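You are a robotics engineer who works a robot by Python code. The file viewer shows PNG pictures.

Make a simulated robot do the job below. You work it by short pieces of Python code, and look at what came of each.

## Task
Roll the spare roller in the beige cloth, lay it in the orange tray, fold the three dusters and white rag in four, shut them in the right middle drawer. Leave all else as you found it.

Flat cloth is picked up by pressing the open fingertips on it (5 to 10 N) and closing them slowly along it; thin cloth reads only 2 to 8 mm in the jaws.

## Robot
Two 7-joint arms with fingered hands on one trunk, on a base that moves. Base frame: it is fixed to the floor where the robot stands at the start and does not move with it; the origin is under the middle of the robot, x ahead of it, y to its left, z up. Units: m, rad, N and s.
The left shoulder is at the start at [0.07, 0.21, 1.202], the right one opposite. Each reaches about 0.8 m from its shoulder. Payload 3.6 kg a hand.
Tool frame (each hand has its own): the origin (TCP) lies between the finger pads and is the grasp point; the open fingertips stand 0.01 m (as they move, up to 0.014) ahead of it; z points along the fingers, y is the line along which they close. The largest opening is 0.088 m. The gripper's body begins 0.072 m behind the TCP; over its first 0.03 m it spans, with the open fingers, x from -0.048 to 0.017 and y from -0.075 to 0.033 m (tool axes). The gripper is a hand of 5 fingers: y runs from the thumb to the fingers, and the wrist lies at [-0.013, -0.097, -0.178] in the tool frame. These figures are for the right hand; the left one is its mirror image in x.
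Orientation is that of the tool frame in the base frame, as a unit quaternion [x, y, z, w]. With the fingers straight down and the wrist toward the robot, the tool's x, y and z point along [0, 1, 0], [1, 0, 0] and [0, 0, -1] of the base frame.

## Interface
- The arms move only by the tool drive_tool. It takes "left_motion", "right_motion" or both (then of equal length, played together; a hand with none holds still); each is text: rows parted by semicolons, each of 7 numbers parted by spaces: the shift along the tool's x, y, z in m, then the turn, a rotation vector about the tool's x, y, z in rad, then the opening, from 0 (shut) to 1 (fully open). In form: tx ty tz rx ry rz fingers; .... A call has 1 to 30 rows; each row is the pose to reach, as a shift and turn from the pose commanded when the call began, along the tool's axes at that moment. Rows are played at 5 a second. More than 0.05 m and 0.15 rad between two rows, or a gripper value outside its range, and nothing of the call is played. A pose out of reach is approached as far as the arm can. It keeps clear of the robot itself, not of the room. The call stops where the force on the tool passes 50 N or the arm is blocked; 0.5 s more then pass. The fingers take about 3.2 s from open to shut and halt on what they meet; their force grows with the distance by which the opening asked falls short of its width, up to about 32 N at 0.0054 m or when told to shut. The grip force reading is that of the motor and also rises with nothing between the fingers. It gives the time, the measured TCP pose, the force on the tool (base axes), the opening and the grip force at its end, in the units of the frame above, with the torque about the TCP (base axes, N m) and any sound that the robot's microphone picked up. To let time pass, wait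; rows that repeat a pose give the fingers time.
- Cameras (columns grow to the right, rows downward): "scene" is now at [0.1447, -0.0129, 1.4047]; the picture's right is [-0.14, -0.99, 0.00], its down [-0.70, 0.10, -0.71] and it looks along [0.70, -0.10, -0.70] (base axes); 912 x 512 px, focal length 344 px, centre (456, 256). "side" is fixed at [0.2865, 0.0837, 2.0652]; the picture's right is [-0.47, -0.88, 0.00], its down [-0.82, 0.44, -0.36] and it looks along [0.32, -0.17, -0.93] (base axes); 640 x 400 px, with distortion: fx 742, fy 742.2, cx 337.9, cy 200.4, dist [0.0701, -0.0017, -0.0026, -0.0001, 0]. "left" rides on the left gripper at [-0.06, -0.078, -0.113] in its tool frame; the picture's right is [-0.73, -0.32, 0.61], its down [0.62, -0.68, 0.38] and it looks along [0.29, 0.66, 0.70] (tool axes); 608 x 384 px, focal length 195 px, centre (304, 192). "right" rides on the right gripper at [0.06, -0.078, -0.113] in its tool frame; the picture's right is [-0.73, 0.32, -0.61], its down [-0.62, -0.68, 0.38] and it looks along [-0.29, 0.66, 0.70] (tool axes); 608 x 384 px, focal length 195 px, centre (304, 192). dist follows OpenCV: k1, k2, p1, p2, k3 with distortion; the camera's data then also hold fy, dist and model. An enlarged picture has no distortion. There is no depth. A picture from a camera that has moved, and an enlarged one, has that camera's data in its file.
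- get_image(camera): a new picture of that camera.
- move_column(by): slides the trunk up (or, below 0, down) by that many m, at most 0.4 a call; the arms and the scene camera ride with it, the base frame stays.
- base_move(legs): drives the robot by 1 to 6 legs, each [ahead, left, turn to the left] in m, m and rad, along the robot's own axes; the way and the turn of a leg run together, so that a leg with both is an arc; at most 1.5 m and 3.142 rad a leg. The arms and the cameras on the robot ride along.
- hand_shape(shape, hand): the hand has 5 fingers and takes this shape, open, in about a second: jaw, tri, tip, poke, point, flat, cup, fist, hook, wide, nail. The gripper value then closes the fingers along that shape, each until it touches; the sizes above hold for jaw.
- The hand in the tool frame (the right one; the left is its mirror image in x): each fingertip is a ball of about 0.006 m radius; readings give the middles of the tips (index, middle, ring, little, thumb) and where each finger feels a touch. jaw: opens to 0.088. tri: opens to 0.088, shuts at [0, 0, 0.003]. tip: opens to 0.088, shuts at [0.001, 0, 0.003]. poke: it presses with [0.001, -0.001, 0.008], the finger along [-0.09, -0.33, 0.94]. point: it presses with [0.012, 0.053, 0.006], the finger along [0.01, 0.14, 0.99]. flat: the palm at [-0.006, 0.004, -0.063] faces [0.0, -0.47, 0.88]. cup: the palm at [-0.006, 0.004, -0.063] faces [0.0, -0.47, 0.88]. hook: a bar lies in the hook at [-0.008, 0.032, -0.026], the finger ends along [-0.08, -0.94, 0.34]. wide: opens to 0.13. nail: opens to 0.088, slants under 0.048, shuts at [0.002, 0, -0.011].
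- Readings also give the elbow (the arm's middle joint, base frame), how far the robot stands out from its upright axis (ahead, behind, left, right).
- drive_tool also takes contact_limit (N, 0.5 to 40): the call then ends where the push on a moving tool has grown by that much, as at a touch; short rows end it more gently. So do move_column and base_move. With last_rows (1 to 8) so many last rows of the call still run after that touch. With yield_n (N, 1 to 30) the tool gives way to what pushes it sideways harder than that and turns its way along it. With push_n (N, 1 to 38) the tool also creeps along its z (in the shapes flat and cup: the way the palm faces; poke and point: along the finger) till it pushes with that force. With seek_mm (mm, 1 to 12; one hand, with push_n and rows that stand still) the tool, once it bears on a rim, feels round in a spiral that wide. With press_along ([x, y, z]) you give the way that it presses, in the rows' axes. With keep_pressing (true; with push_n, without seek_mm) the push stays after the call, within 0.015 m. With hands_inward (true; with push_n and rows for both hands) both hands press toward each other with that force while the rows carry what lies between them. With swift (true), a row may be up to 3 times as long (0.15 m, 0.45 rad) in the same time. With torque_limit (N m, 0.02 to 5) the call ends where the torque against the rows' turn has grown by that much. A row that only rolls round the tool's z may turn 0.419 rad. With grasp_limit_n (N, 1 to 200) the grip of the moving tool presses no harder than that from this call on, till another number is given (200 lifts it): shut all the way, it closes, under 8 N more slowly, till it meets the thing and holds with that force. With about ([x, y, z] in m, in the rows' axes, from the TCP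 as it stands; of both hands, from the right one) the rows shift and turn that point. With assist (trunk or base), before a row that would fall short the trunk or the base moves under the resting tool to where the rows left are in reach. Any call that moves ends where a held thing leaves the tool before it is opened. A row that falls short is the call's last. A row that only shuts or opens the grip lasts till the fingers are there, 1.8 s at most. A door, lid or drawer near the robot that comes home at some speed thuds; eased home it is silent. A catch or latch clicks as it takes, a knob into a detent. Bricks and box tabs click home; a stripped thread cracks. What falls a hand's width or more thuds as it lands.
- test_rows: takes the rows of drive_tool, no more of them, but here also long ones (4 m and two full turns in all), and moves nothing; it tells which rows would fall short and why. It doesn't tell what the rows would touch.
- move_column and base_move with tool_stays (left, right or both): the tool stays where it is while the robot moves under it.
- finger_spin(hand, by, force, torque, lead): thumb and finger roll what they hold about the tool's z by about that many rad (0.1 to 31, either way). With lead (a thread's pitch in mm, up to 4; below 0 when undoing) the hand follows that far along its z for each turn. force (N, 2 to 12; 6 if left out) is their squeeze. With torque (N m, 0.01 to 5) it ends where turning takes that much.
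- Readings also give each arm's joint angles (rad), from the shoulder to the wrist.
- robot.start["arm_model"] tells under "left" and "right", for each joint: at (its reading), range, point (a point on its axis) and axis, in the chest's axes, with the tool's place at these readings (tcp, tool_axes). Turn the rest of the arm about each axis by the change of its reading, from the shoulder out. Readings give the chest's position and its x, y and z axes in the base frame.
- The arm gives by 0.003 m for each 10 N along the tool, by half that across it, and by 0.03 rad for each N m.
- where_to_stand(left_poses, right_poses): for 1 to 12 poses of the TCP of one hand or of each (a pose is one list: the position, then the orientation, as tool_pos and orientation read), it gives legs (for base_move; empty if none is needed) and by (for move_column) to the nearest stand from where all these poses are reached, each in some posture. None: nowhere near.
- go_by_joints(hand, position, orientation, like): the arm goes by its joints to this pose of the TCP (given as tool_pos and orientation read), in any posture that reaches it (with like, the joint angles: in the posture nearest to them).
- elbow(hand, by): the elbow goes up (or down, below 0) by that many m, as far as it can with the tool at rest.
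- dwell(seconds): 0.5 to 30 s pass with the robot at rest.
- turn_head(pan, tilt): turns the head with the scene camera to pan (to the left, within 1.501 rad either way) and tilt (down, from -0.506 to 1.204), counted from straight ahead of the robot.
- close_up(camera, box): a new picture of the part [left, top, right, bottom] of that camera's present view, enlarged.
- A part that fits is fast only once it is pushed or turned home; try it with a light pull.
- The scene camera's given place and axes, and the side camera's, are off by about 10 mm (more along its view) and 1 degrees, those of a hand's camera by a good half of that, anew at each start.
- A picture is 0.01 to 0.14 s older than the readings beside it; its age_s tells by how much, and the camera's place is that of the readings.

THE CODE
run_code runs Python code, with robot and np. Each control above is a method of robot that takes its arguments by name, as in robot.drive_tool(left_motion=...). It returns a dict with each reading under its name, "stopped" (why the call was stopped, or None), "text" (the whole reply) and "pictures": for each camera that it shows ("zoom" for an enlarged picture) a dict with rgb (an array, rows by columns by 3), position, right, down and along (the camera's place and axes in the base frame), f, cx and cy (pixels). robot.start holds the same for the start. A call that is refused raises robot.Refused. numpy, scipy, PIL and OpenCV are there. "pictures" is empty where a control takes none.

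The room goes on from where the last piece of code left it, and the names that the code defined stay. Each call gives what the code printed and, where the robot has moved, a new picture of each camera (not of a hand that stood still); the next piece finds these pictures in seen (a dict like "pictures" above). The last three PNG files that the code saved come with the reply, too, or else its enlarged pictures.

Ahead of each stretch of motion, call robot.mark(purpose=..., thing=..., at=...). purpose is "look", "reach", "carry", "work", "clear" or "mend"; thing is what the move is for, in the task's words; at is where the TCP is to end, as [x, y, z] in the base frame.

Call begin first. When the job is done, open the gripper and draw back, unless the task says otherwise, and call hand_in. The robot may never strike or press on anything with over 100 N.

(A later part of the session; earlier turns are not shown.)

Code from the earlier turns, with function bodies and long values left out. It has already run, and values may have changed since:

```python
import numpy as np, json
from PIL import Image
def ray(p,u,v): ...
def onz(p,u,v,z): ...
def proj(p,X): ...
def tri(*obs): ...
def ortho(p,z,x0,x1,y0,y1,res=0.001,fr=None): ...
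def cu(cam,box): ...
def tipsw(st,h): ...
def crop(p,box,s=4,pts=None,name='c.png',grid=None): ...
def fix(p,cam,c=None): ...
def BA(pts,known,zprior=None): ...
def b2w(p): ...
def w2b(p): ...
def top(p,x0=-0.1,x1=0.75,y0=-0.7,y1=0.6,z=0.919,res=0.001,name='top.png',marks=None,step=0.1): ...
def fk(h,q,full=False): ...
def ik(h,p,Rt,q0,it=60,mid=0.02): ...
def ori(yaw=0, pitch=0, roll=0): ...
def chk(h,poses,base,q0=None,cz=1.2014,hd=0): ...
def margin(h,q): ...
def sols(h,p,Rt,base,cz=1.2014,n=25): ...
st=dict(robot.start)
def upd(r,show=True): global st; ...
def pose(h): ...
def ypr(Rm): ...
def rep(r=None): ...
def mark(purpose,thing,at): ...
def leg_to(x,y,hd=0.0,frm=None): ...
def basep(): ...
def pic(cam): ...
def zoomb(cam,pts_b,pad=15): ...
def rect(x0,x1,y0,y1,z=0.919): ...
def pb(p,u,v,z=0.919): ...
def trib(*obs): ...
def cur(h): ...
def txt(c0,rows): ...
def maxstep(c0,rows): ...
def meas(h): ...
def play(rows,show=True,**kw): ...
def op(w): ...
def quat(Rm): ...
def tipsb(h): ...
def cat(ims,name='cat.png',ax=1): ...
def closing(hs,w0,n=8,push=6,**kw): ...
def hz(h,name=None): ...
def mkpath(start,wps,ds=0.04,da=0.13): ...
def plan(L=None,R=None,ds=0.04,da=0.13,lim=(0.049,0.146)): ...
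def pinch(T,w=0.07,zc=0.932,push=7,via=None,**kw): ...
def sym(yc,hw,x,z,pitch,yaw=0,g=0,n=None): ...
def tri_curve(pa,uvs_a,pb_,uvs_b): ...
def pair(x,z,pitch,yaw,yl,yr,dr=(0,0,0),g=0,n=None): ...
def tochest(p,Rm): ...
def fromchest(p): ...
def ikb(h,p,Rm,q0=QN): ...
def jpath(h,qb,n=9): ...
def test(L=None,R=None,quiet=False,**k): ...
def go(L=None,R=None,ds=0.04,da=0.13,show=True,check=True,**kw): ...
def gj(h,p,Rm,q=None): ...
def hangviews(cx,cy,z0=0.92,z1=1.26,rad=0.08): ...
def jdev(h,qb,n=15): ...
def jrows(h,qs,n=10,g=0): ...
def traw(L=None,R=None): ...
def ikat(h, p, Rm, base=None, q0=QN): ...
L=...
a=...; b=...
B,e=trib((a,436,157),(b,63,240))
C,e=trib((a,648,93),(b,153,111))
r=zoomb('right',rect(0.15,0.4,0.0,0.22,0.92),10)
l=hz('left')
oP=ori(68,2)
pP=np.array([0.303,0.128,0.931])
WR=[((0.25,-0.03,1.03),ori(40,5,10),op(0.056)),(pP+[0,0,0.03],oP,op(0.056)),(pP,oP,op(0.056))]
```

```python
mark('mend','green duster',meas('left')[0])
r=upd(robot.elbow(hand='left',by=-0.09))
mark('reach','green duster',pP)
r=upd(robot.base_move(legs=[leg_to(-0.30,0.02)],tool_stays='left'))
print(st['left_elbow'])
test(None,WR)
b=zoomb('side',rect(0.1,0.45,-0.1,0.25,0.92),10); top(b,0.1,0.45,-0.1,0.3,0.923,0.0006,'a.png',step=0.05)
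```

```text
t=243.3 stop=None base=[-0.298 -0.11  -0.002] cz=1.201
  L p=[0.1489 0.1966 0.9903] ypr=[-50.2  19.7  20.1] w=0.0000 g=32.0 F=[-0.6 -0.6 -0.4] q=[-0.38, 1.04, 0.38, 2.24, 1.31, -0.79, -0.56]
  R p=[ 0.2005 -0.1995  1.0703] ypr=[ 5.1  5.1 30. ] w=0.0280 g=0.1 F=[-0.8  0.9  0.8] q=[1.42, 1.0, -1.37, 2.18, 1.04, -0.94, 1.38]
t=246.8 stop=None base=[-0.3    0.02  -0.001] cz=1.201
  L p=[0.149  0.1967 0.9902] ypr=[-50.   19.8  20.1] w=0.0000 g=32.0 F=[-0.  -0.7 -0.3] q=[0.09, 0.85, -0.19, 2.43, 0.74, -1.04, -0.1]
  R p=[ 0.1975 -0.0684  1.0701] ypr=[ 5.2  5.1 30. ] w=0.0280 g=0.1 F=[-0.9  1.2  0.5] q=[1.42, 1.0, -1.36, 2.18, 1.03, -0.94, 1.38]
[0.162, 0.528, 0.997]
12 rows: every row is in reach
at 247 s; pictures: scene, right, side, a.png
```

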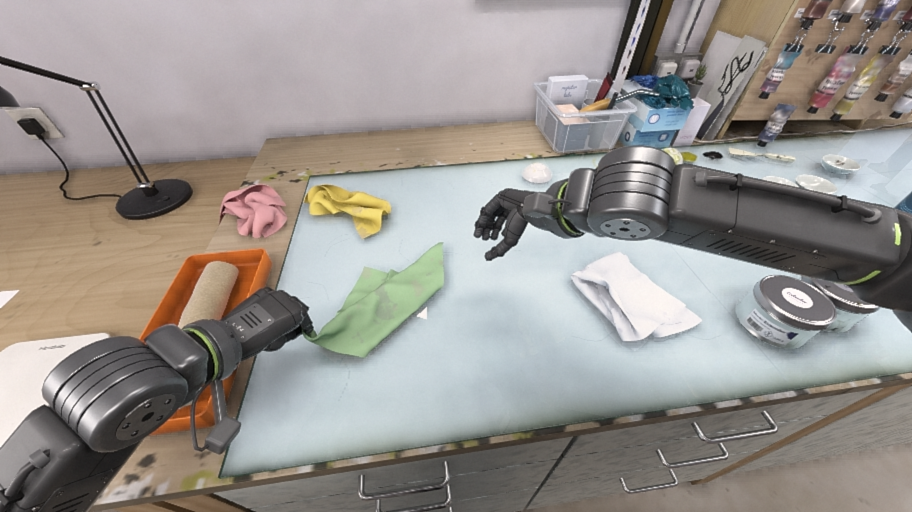

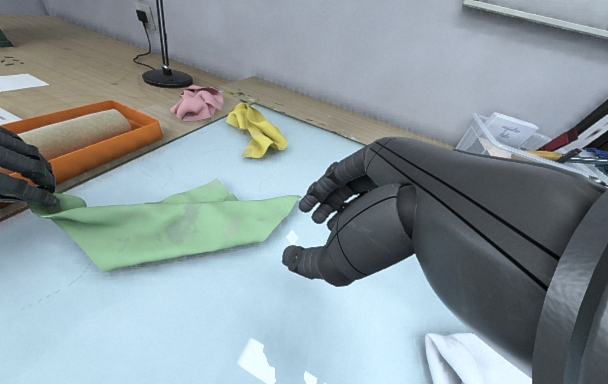

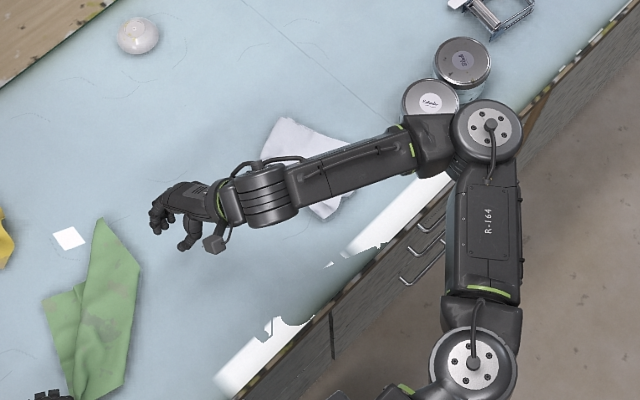

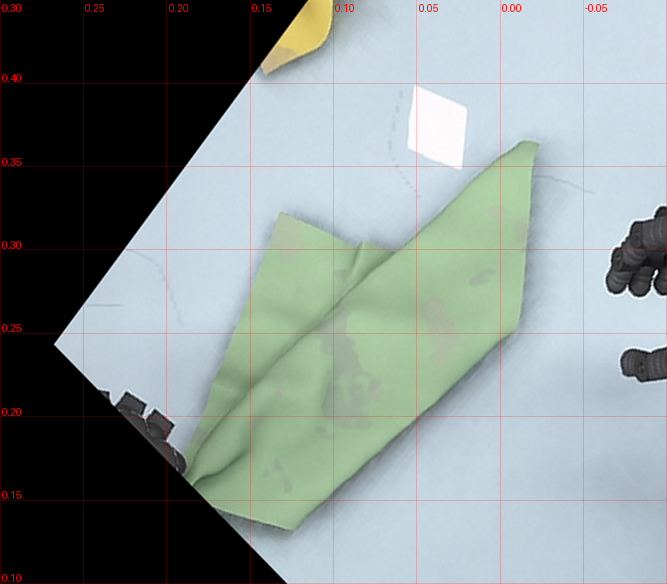

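```python
print(w2b(st['left_elbow']))
mark('reach','green duster',pP)
r=pinch({'right':((0.3025,0.127),oP)},w=0.056,via={'right':[((0.265,0.05,1.02),ori(45,4,10),op(0.056))]},zc=0.931,push=7)
cat([hz('right'),zoomb('scene',rect(0.26,0.35,0.07,0.18,0.92)+[(0.3,0.12,0.98)],5)],'a.png')
```

```text
[-0.185   0.4561  0.997 ]
t=255.5 stop=None base=[-0.299  0.021 -0.001] cz=1.201
  L p=[0.1489 0.1977 0.9902] ypr=[-50.   19.8  20.1] w=0.0000 g=32.1 F=[-0.3 -0.1 -0.3] q=[0.09, 0.85, -0.18, 2.43, 0.74, -1.04, -0.1]
  R p=[0.302  0.1276 0.9287] ypr=[68.2  1.7 -0. ] w=0.0000 g=31.9 F=[-0.3 -0.1  3.2] q=[1.33, 0.06, -1.45, 0.95, 1.56, -0.87, -0.4]
  | left_mean force: [-0.23, -0.24, -0.23] | right_mean force: [-0.72, -0.75, 6.48] | right joints allow a turn about the tool's z of: [1.92, -0.349]
at 256 s; pictures: scene, right, side, a.png
```

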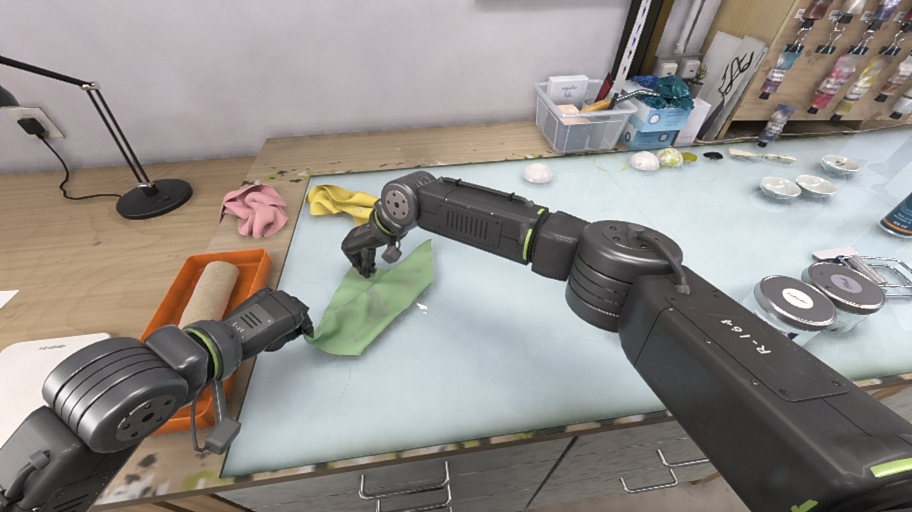

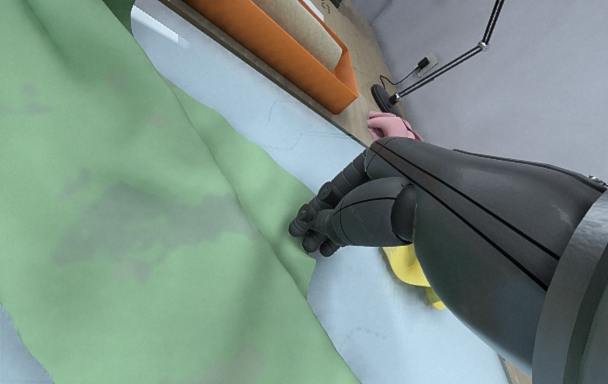

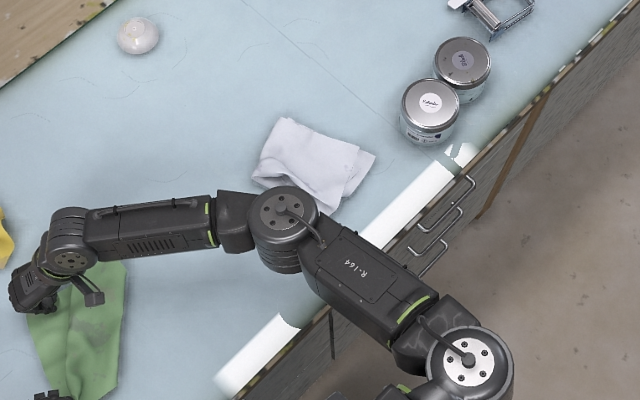

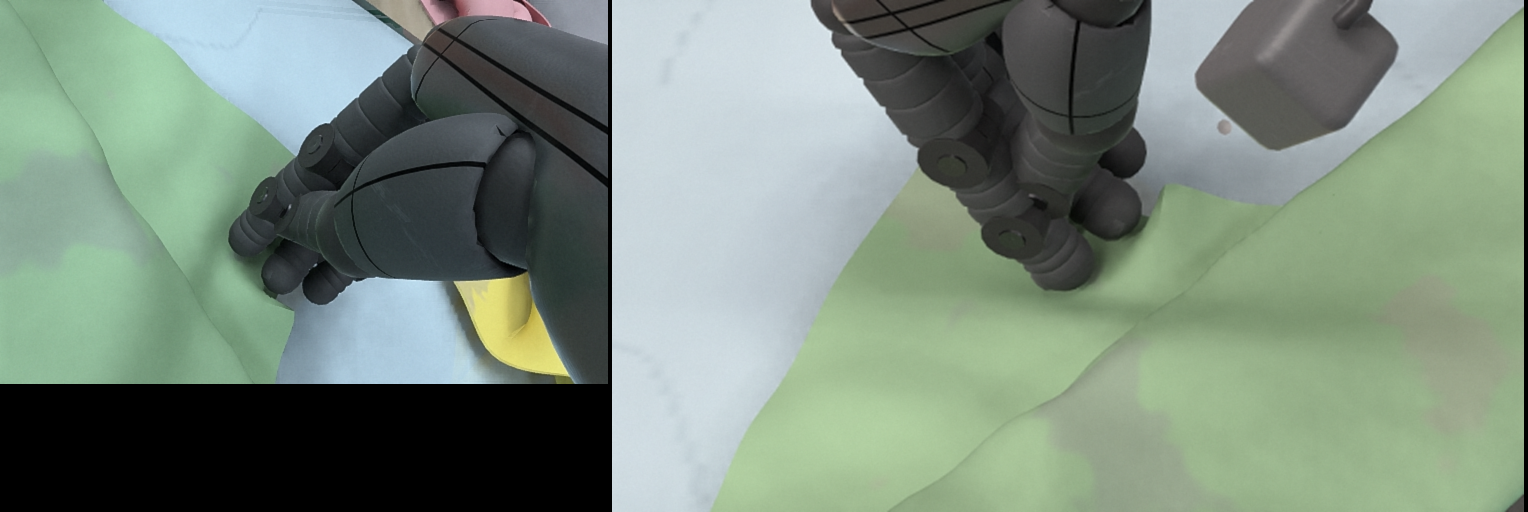

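```python
mark('work','green duster',(0.30,0.12,0.965))
r=go(None,[((0.30,0.122,0.962),oP,0,4)])
cat([hz('right'),zoomb('scene',rect(0.24,0.35,0.07,0.18,0.92)+[(0.3,0.12,0.99)],5)],'a.png')
print(tipsb('right'))
```

```text
t=257.4 stop=None base=[-0.299  0.021 -0.001] cz=1.201
  L p=[0.149  0.1977 0.99  ] ypr=[-50.   19.8  20.1] w=0.0000 g=31.7 F=[-0.7  0.1 -0.2] q=[0.09, 0.85, -0.18, 2.43, 0.74, -1.04, -0.1]
  R p=[0.2996 0.1212 0.9608] ypr=[67.7  2.1  0.1] w=0.0000 g=3.1 F=[-0.3 -0.  -0.2] q=[1.37, 0.11, -1.44, 1.04, 1.55, -0.91, -0.33]
  | right joints allow a turn about the tool's z of: [1.92, -0.524]
[[0.2929 0.1233 0.9587]
 [0.3066 0.1147 0.9617]
 [0.3219 0.1145 0.9609]
 [0.3434 0.1362 0.9714]
 [0.3037 0.1283 0.9612]]
at 258 s; pictures: scene, right, side, a.png
```

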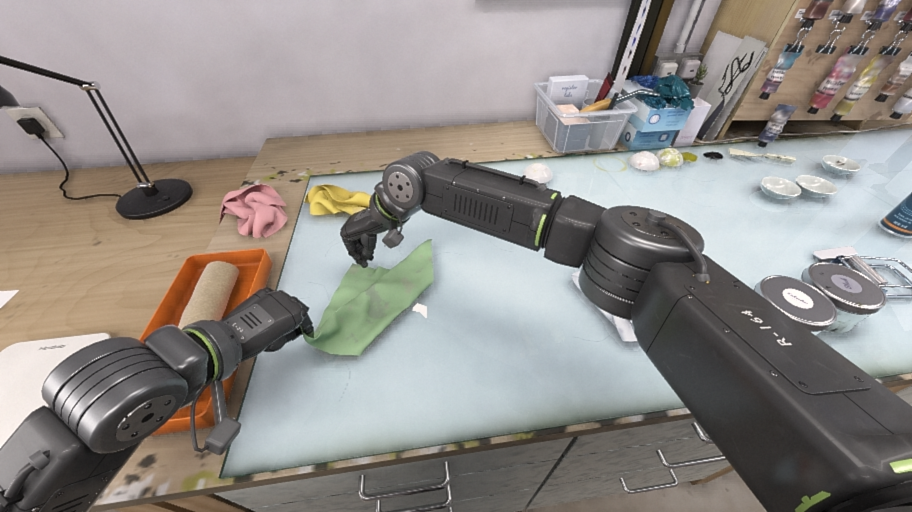

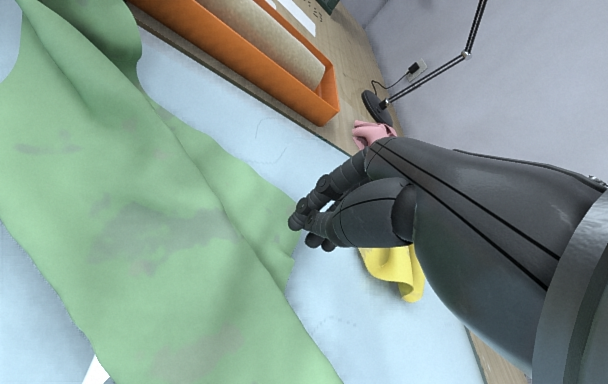

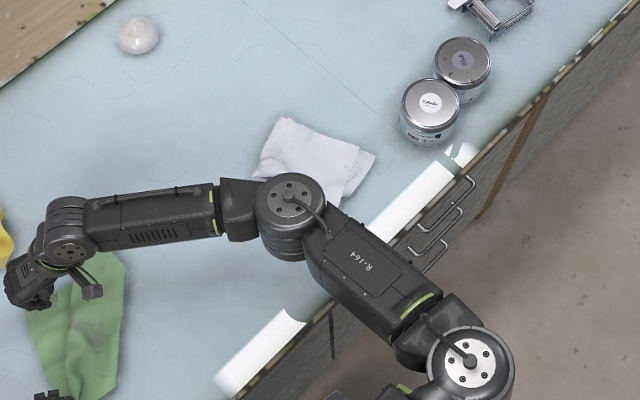

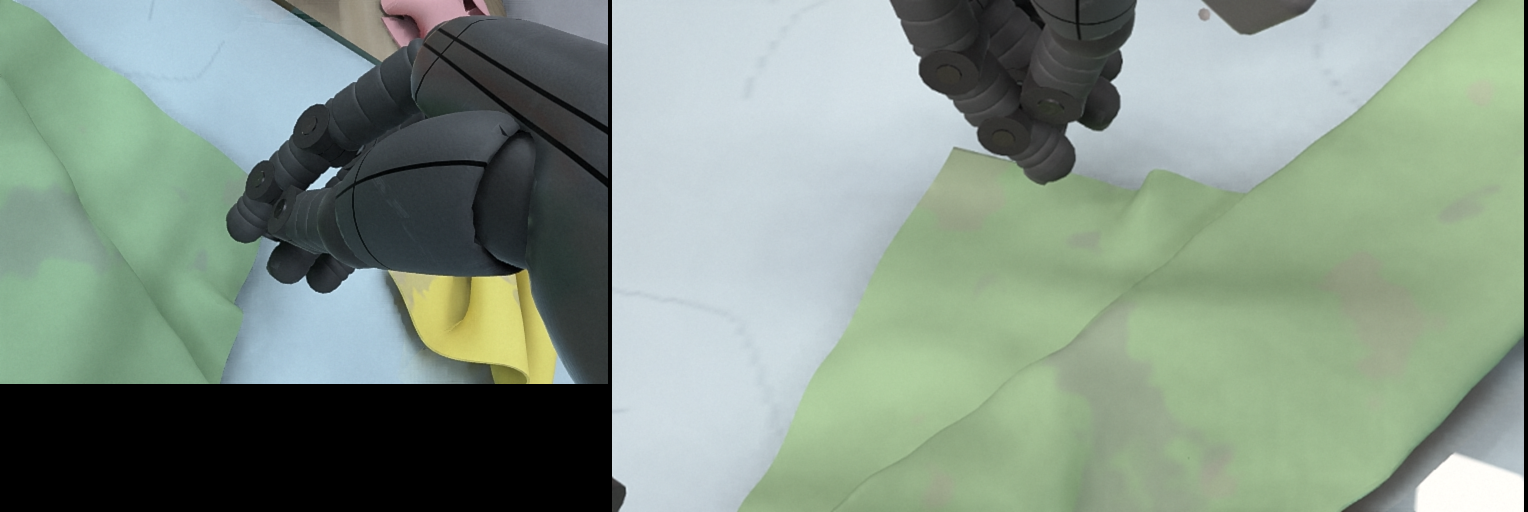

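```python
a=zoomb('scene',rect(0.15,0.38,-0.02,0.22,0.92),5); top(a,0.13,0.40,-0.03,0.24,0.923,0.0004,'a.png',step=0.05)
b=fix(cu('right',[100,60,380,384]),'right'); top(b,0.13,0.40,-0.03,0.24,0.923,0.0004,'b.png',step=0.05)
```

```text
at 260 s; pictures: a.png, b.png
```

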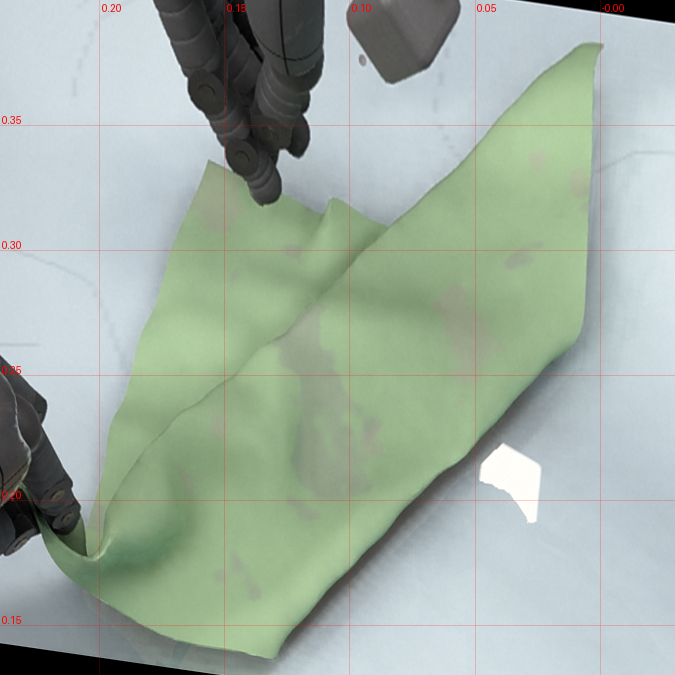

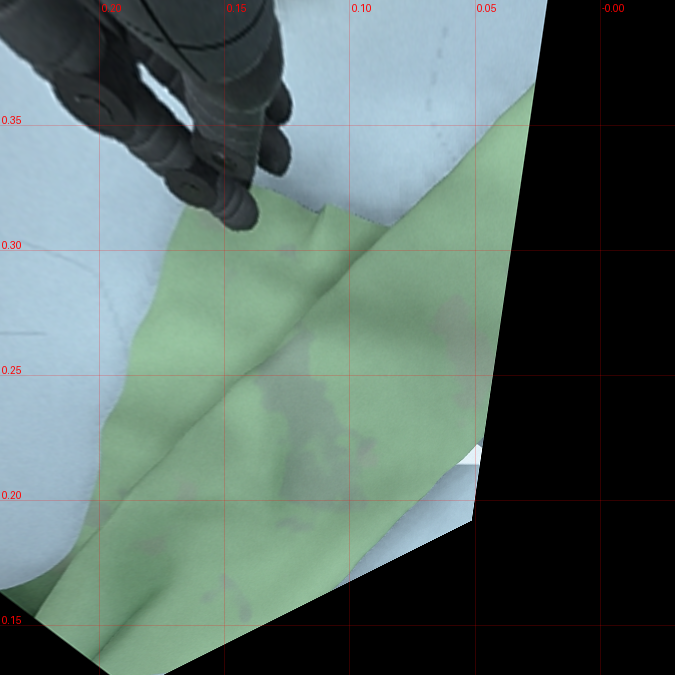

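```python
oP=ori(76,2); w=0.047
mark('mend','green duster',(0.3087,0.1275,0.93))
r=go(None,[((0.306,0.126,0.96),ori(74,2),op(w),3),((0.3087,0.1275,0.94),oP,op(w),2)],show=True)
t=tipsb('right'); print(t)
zz=hz('right'); a=zoomb('scene',rect(0.26,0.35,0.07,0.18,0.92)+[(0.3,0.12,0.97)],5)
cat([zz,a],'a.png')
```

```text
t=262.2 stop=None base=[-0.299  0.021 -0.001] cz=1.201
  L p=[0.1489 0.1976 0.9901] ypr=[-50.   19.8  20.1] w=0.0000 g=31.4 F=[-0.5  0.1 -0.1] q=[0.09, 0.85, -0.18, 2.44, 0.74, -1.04, -0.1]
  R p=[0.3089 0.1274 0.9403] ypr=[76.2  1.9 -0.1] w=0.0470 g=0.1 F=[-0.7  0.   0.3] q=[1.33, -0.0, -1.36, 0.8, 1.66, -0.98, -0.68]
  | right joints allow a turn about the tool's z of: [1.92, -0.175]
[[0.3098 0.1573 0.9371]
 [0.326  0.154  0.938 ]
 [0.3386 0.1506 0.9403]
 [0.3517 0.1478 0.9514]
 [0.3022 0.0985 0.936 ]]
at 262 s; pictures: scene, right, side, a.png
```

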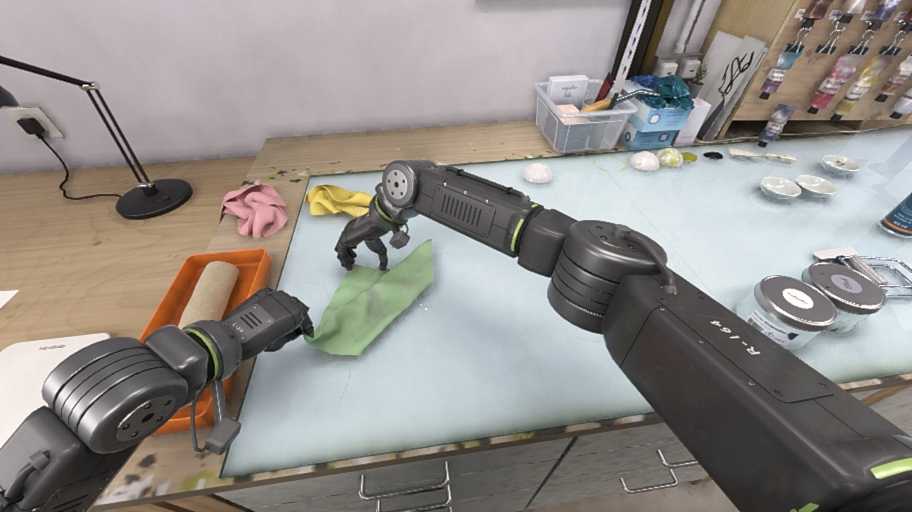

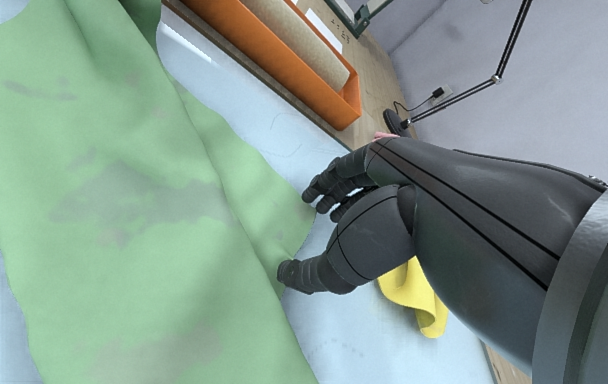

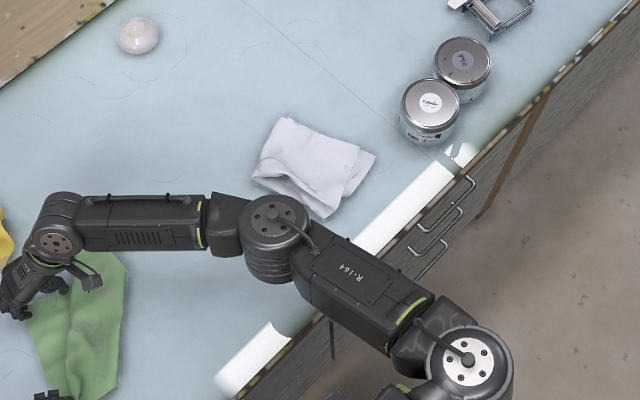

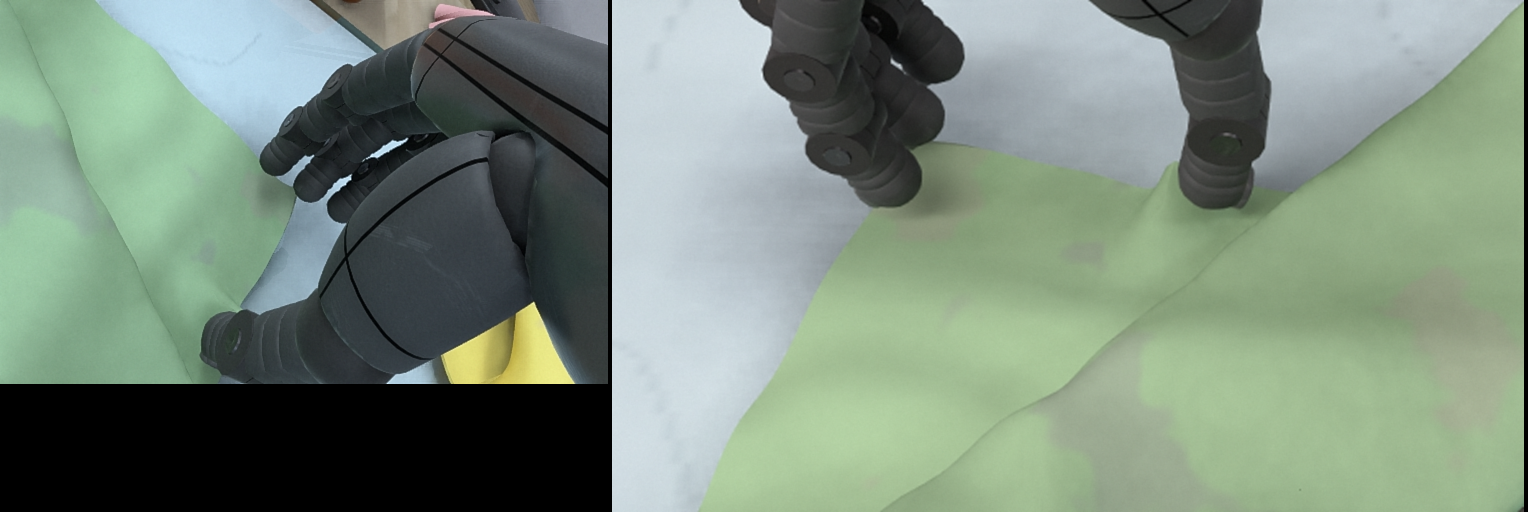

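```python
p=np.array([0.3082,0.126,0.931])
r=play({'right':[(p+[0,0,0.004],oP,op(w))]+[(p,oP,op(w))]*4+[(p,oP,0)]*3},push_n=8)
z1=hz('right')
mark('work','green duster',(0.30,0.12,0.965))
r=go(None,[((0.303,0.118,0.965),ori(73,2),0,4)])
cat([z1,hz('right')],'a.png'); Image.fromarray(zoomb('scene',rect(0.24,0.35,0.07,0.18,0.92)+[(0.3,0.12,0.99)],5)['rgb']).save('b.png')
print(tipsb('right'))
```

```text
t=266.2 stop=None base=[-0.3    0.021 -0.001] cz=1.201
  L p=[0.1484 0.1975 0.9904] ypr=[-50.   19.8  20.1] w=0.0000 g=32.3 F=[-0.2 -0.   0. ] q=[0.09, 0.85, -0.19, 2.43, 0.74, -1.04, -0.11]
  R p=[0.3083 0.127  0.9305] ypr=[76.2  2.1 -0.2] w=0.0000 g=32.3 F=[-0.  -0.4  8.6] q=[1.31, -0.01, -1.35, 0.78, 1.65, -0.97, -0.7]
  | left_mean force: [-0.4, -0.34, -0.02] | right_mean force: [-0.49, -0.85, 8.76] | right joints allow a turn about the tool's z of: [1.92, -0.175]
t=267.8 stop=None base=[-0.299  0.021 -0.001] cz=1.201
  L p=[0.149  0.1977 0.9901] ypr=[-50.   19.8  20.1] w=0.0000 g=32.0 F=[-0.3  0.2 -0.8] q=[0.09, 0.85, -0.18, 2.43, 0.74, -1.04, -0.1]
  R p=[0.3033 0.1176 0.9619] ypr=[72.6  1.9  0.3] w=0.0000 g=31.8 F=[-0.5  0.4  0.1] q=[1.35, 0.08, -1.36, 0.96, 1.59, -0.98, -0.51]
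  | right joints allow a turn about the tool's z of: [1.92, -0.349]
[[0.2976 0.1221 0.9578]
 [0.3127 0.1138 0.9581]
 [0.3247 0.1093 0.9614]
 [0.3369 0.1064 0.9718]
 [0.302  0.1122 0.961 ]]
at 268 s; pictures: scene, right, side, a.png, b.png
```

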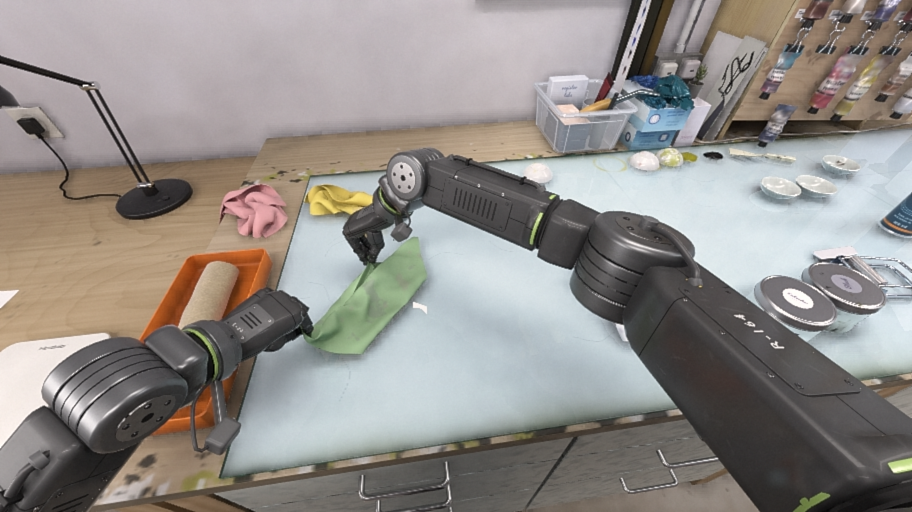

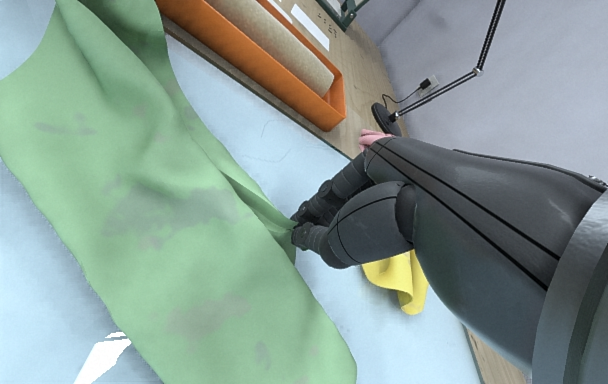

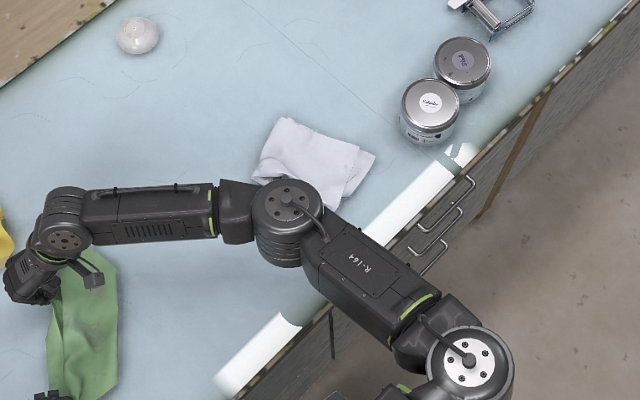

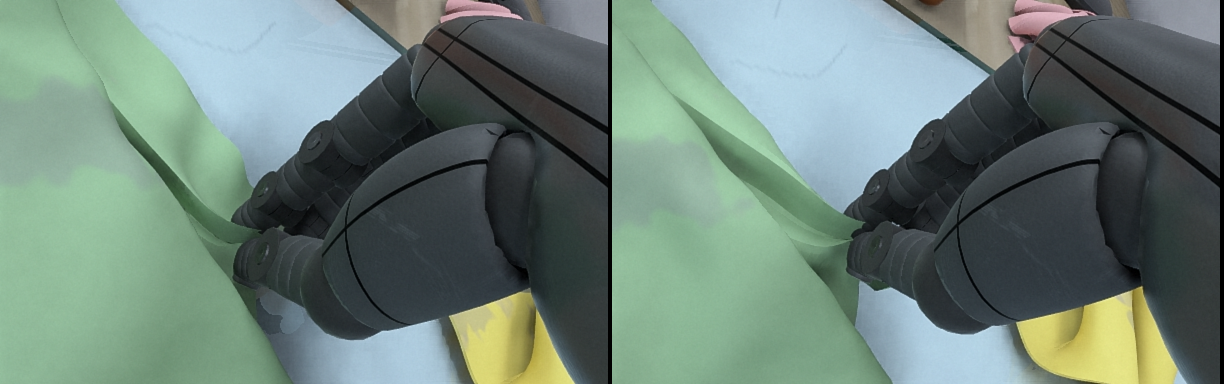

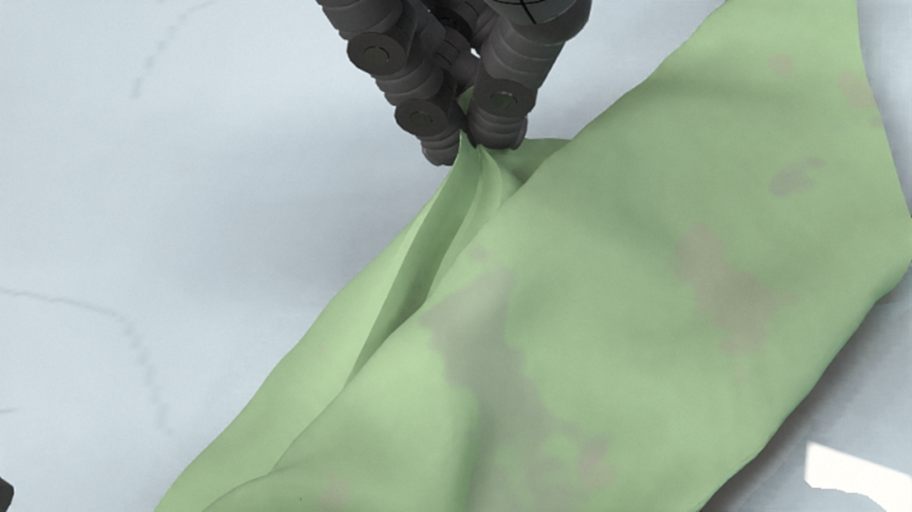

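```python
WL=[((0.175,0.185,1.08),ori(-42,15,10),0),((0.205,0.165,1.16),ori(-30,10,3),0),((0.22,0.15,1.20),ori(-20,8,0),0)]
WR=[((0.29,0.05,1.06),ori(58,4),0),((0.26,-0.02,1.14),ori(38,6),0),((0.22,-0.055,1.185),ori(18,8),0)]
rows=plan(WL,WR,ds=0.025,da=0.11); print([round(float(np.linalg.norm(a[0]-b[0])),3) for a,b in zip(rows['left'],rows['right'])])
if test(WL,WR):
    mark('work','green duster',WR[-1][0])
    r=play(rows)
    z=zoomb('scene',rect(0.15,0.3,-0.1,0.2)+rect(0.22,0.22,-0.08,0.17,1.21),5); Image.fromarray(z['rgb']).save('a.png')
    cat([hz('left'),hz('right')],'b.png')
```

```text
[0.175, 0.175, 0.175, 0.177, 0.178, 0.181, 0.184, 0.187, 0.191, 0.194, 0.197, 0.199, 0.203, 0.206]
9 rows: every row is in reach
t=272.1 stop=None base=[-0.299  0.02  -0.001] cz=1.201
  L p=[0.22   0.1491 1.1999] ypr=[-20.2   8.    0.3] w=0.0000 g=32.3 F=[-0.4 -0.1 -0.5] q=[1.72, 0.84, -1.21, 1.98, 1.29, -1.42, 0.79]
  R p=[ 0.2184 -0.0552  1.184 ] ypr=[18.1  8.3 -0.1] w=0.0000 g=32.5 F=[-0.8  0.   0.7] q=[1.93, 0.73, -1.51, 1.99, 1.28, -1.29, 1.02]
  | left joints allow a turn about the tool's z of: [1.571, -1.745] | right joints allow a turn about the tool's z of: [1.745, -1.745]
at 273 s; pictures: scene, right, left, side, a.png, b.png
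```

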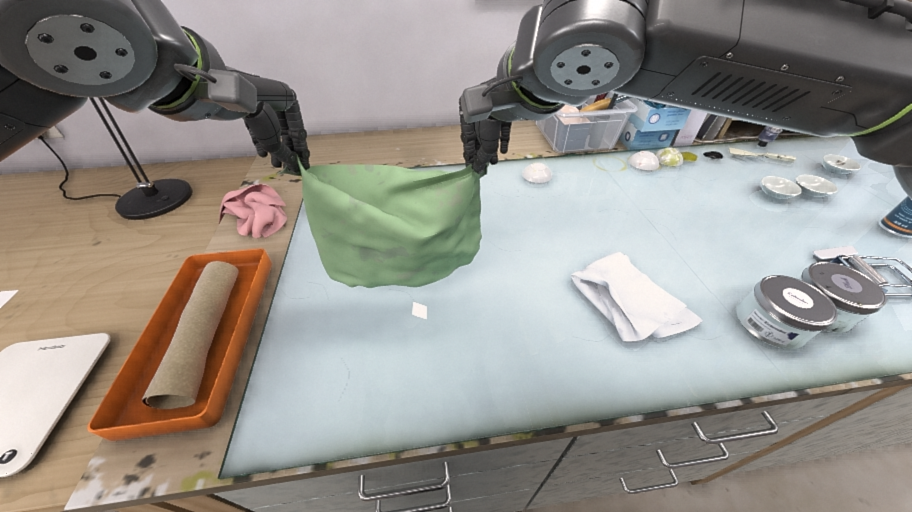

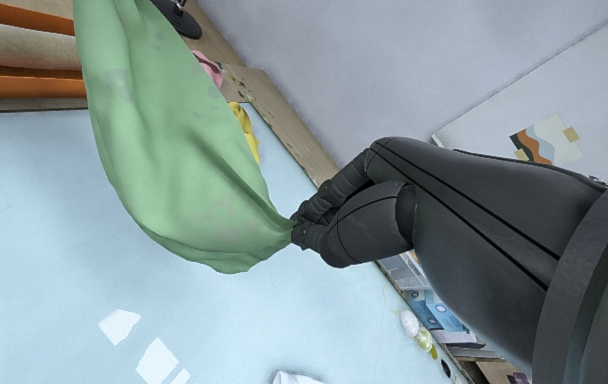

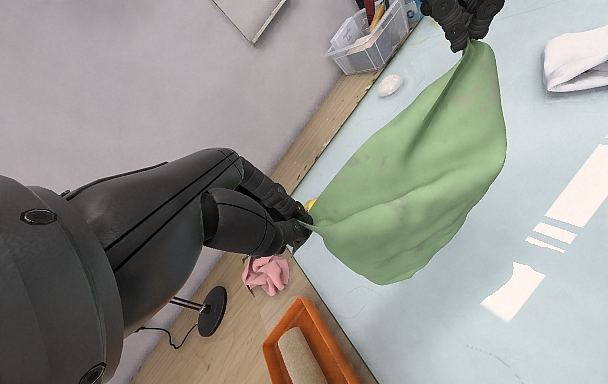

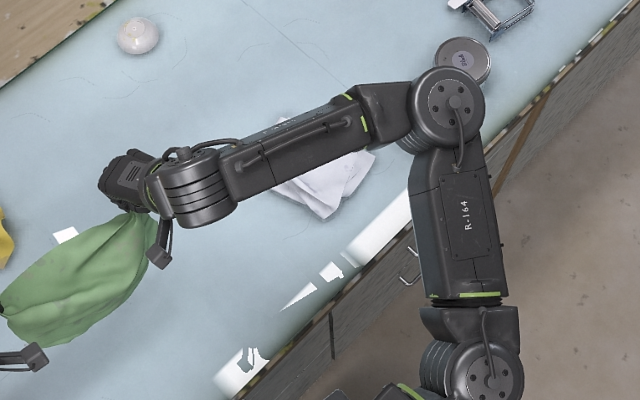

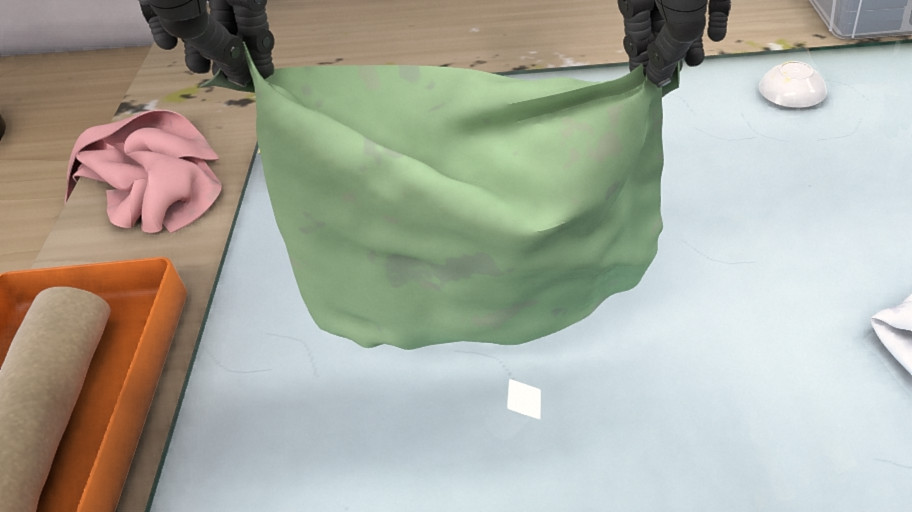

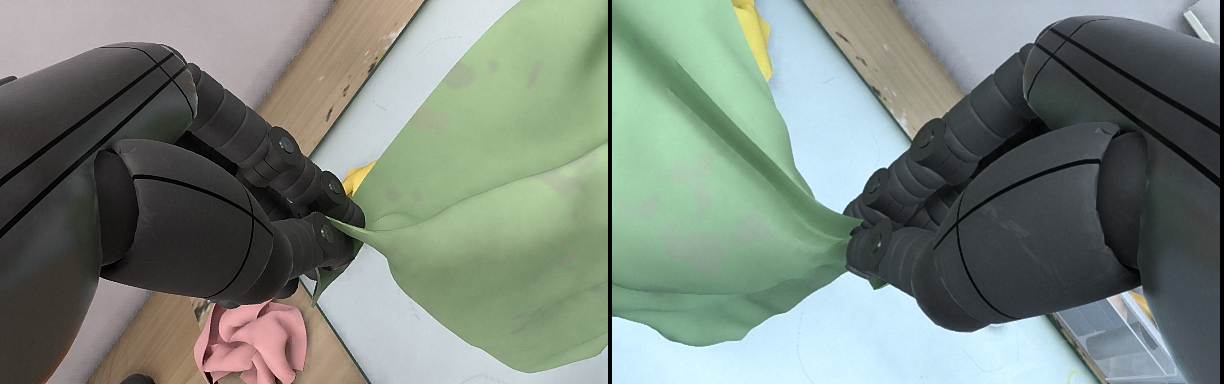

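```python
upd(robot.dwell(seconds=3),False)
P=rect(0.13,0.32,-0.1,0.2)+rect(0.15,0.3,-0.08,0.17,1.2)
V={c:zoomb(c,P,5) for c in ['scene','side','left','right']}
Image.fromarray(V['scene']['rgb']).save('a.png'); cat([V['left'],V['right']],'b.png'); Image.fromarray(V['side']['rgb']).save('c.png')
```

```text
at 276 s; pictures: scene, side, a.png, b.png, c.png
```

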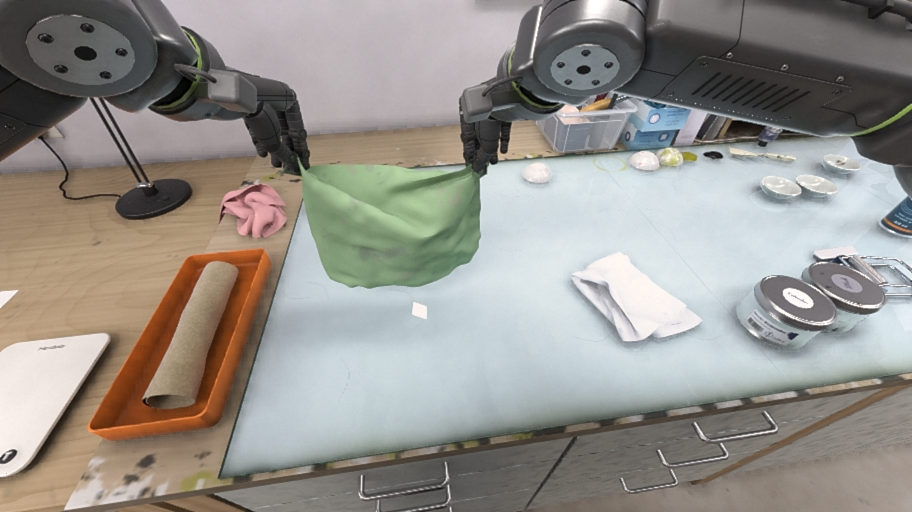

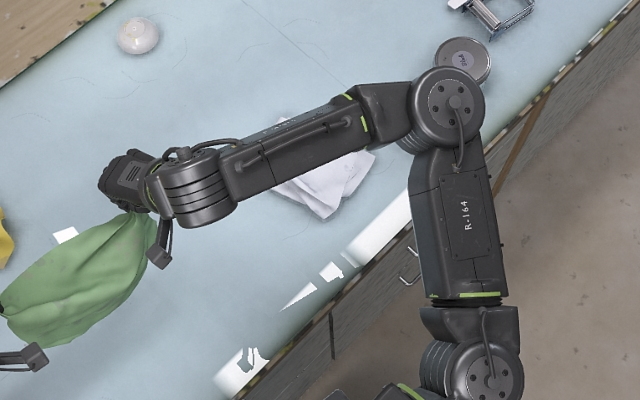

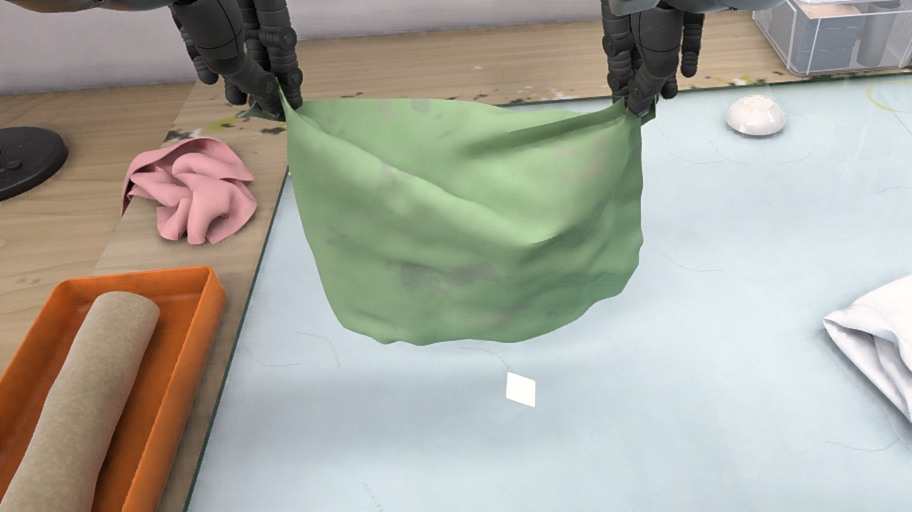

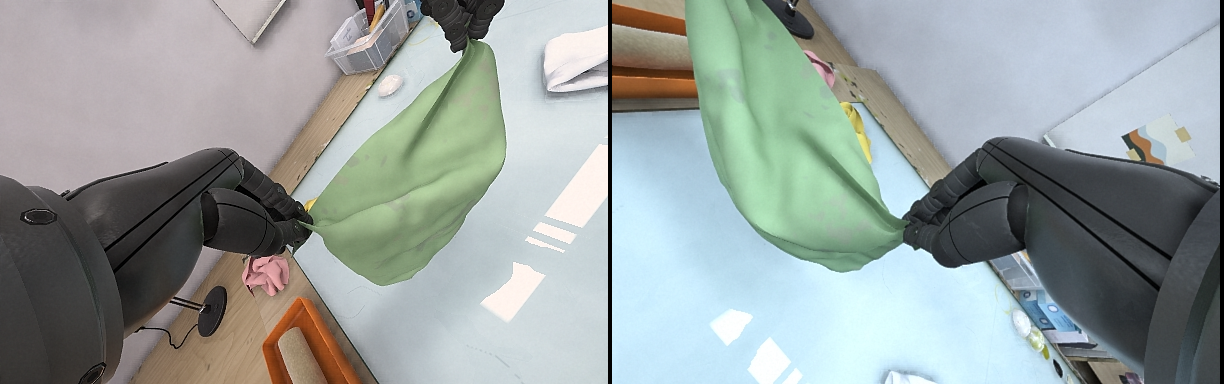

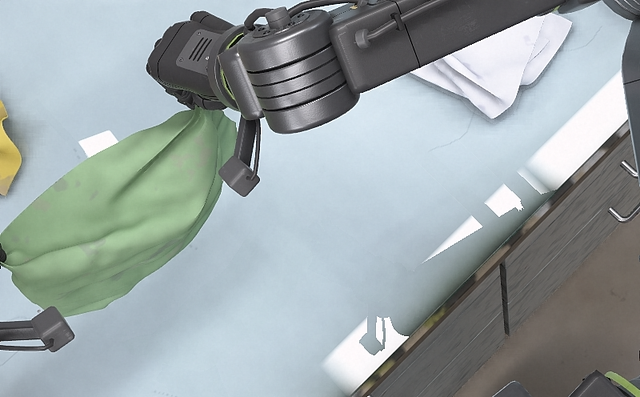

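```python
print(trib((V['scene'],343,326),(V['left'],385,286)))
print(trib((V['scene'],386,344),(V['left'],415,277),(V['side'],103,308)))
print(trib((V['scene'],622,293),(V['right'],225,272)))
print(trib((V['scene'],530,241),(V['left'],447,171)))
print(trib((V['scene'],420,107),(V['left'],357,163),(V['side'],65,184)))
print(tri_curve(V['scene'],[(343,326),(386,344),(450,341),(520,340),(580,317),(622,293),(640,260)],V['left'],[(350,268),(385,286),(415,277),(445,250),(470,215),(495,180),(506,150),(503,110),(497,65)]))
print(tri_curve(V['scene'],[(320,100),(380,99),(440,99),(500,105),(560,110)],V['side'],[(2,240),(20,210),(50,175),(85,158),(120,140),(160,120),(190,110)]))
```

```text
(array([0.2284, 0.1643, 1.0012]), [0.0003, 0.0003])
(array([0.2086, 0.1312, 0.9988]), [0.0009, 0.0029, 0.0033])
(array([ 0.2461, -0.0578,  0.9858]), [0.0016, 0.0016])
(array([0.216 , 0.0151, 1.0812]), [0.0014, 0.0014])
(array([0.2453, 0.0734, 1.1718]), [0.0024, 0.0016, 0.0025])
[[ 0.2312  0.1657  0.9981  0.    ]
 [ 0.2095  0.1319  0.9963  0.0001]
 [ 0.1979  0.0828  1.0046  0.0004]
 [ 0.2029  0.0314  0.991   0.0004]
 [ 0.1955 -0.015   1.0182  0.0002]
 [ 0.1979 -0.0465  1.0365  0.0003]
 [ 0.2029 -0.0597  1.063   0.0004]]
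[[ 0.239   0.131   1.1863  0.0002]
 [ 0.2567  0.1005  1.1741  0.0001]
 [ 0.2606  0.064   1.1687  0.0001]
 [ 0.2487  0.0263  1.1679  0.0001]
 [ 0.2394 -0.0108  1.1664  0.0002]]
at 276 s; pictures: none, as the robot has not moved
```

```python
yl,yr=0.158,-0.054
W=[pair(0.30,1.18,10,20,yl,yr,n=4),pair(0.345,1.15,12,20,yl,yr,n=4),pair(0.345,1.145,12,20,yl,yr,n=2),pair(0.315,1.113,14,20,yl,yr,n=3),pair(0.24,1.06,14,20,yl,yr,n=5),pair(0.165,1.008,12,20,yl,yr,n=6)]
WL,WR=[w[0] for w in W],[w[1] for w in W]
if test(WL,WR):
    mark('work','green duster',WR[-1][0])
    r=go(WL,WR)
    z=zoomb('scene',rect(0.13,0.36,-0.1,0.2)+rect(0.16,0.16,-0.08,0.17,1.02),5); Image.fromarray(z['rgb']).save('a.png')
    s=zoomb('side',rect(0.13,0.36,-0.1,0.2),5); top(s,0.12,0.40,-0.12,0.22,z=0.921,res=0.0005,name='b.png',step=0.05)
```

```text
24 rows: every row is in reach
t=281.0 stop=None base=[-0.299  0.02  -0.001] cz=1.201
  L p=[0.1647 0.1568 1.0081] ypr=[-19.7  11.9  -0.4] w=0.0000 g=31.7 F=[-0.4 -1.  -0.2] q=[1.35, 1.08, -1.48, 2.38, 0.68, -1.11, 1.13]
  R p=[ 0.1651 -0.054   1.0083] ypr=[19.8 12.1  0.1] w=0.0000 g=31.9 F=[-0.4  0.8  0.6] q=[1.6, 0.83, -1.75, 2.34, 0.63, -1.18, 1.4]
  | left joints allow a turn about the tool's z of: [3.665, -0.349] | right joints allow a turn about the tool's z of: [2.094, -0.873]
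at 281 s; pictures: scene, right, left, side, a.png, b.png
```

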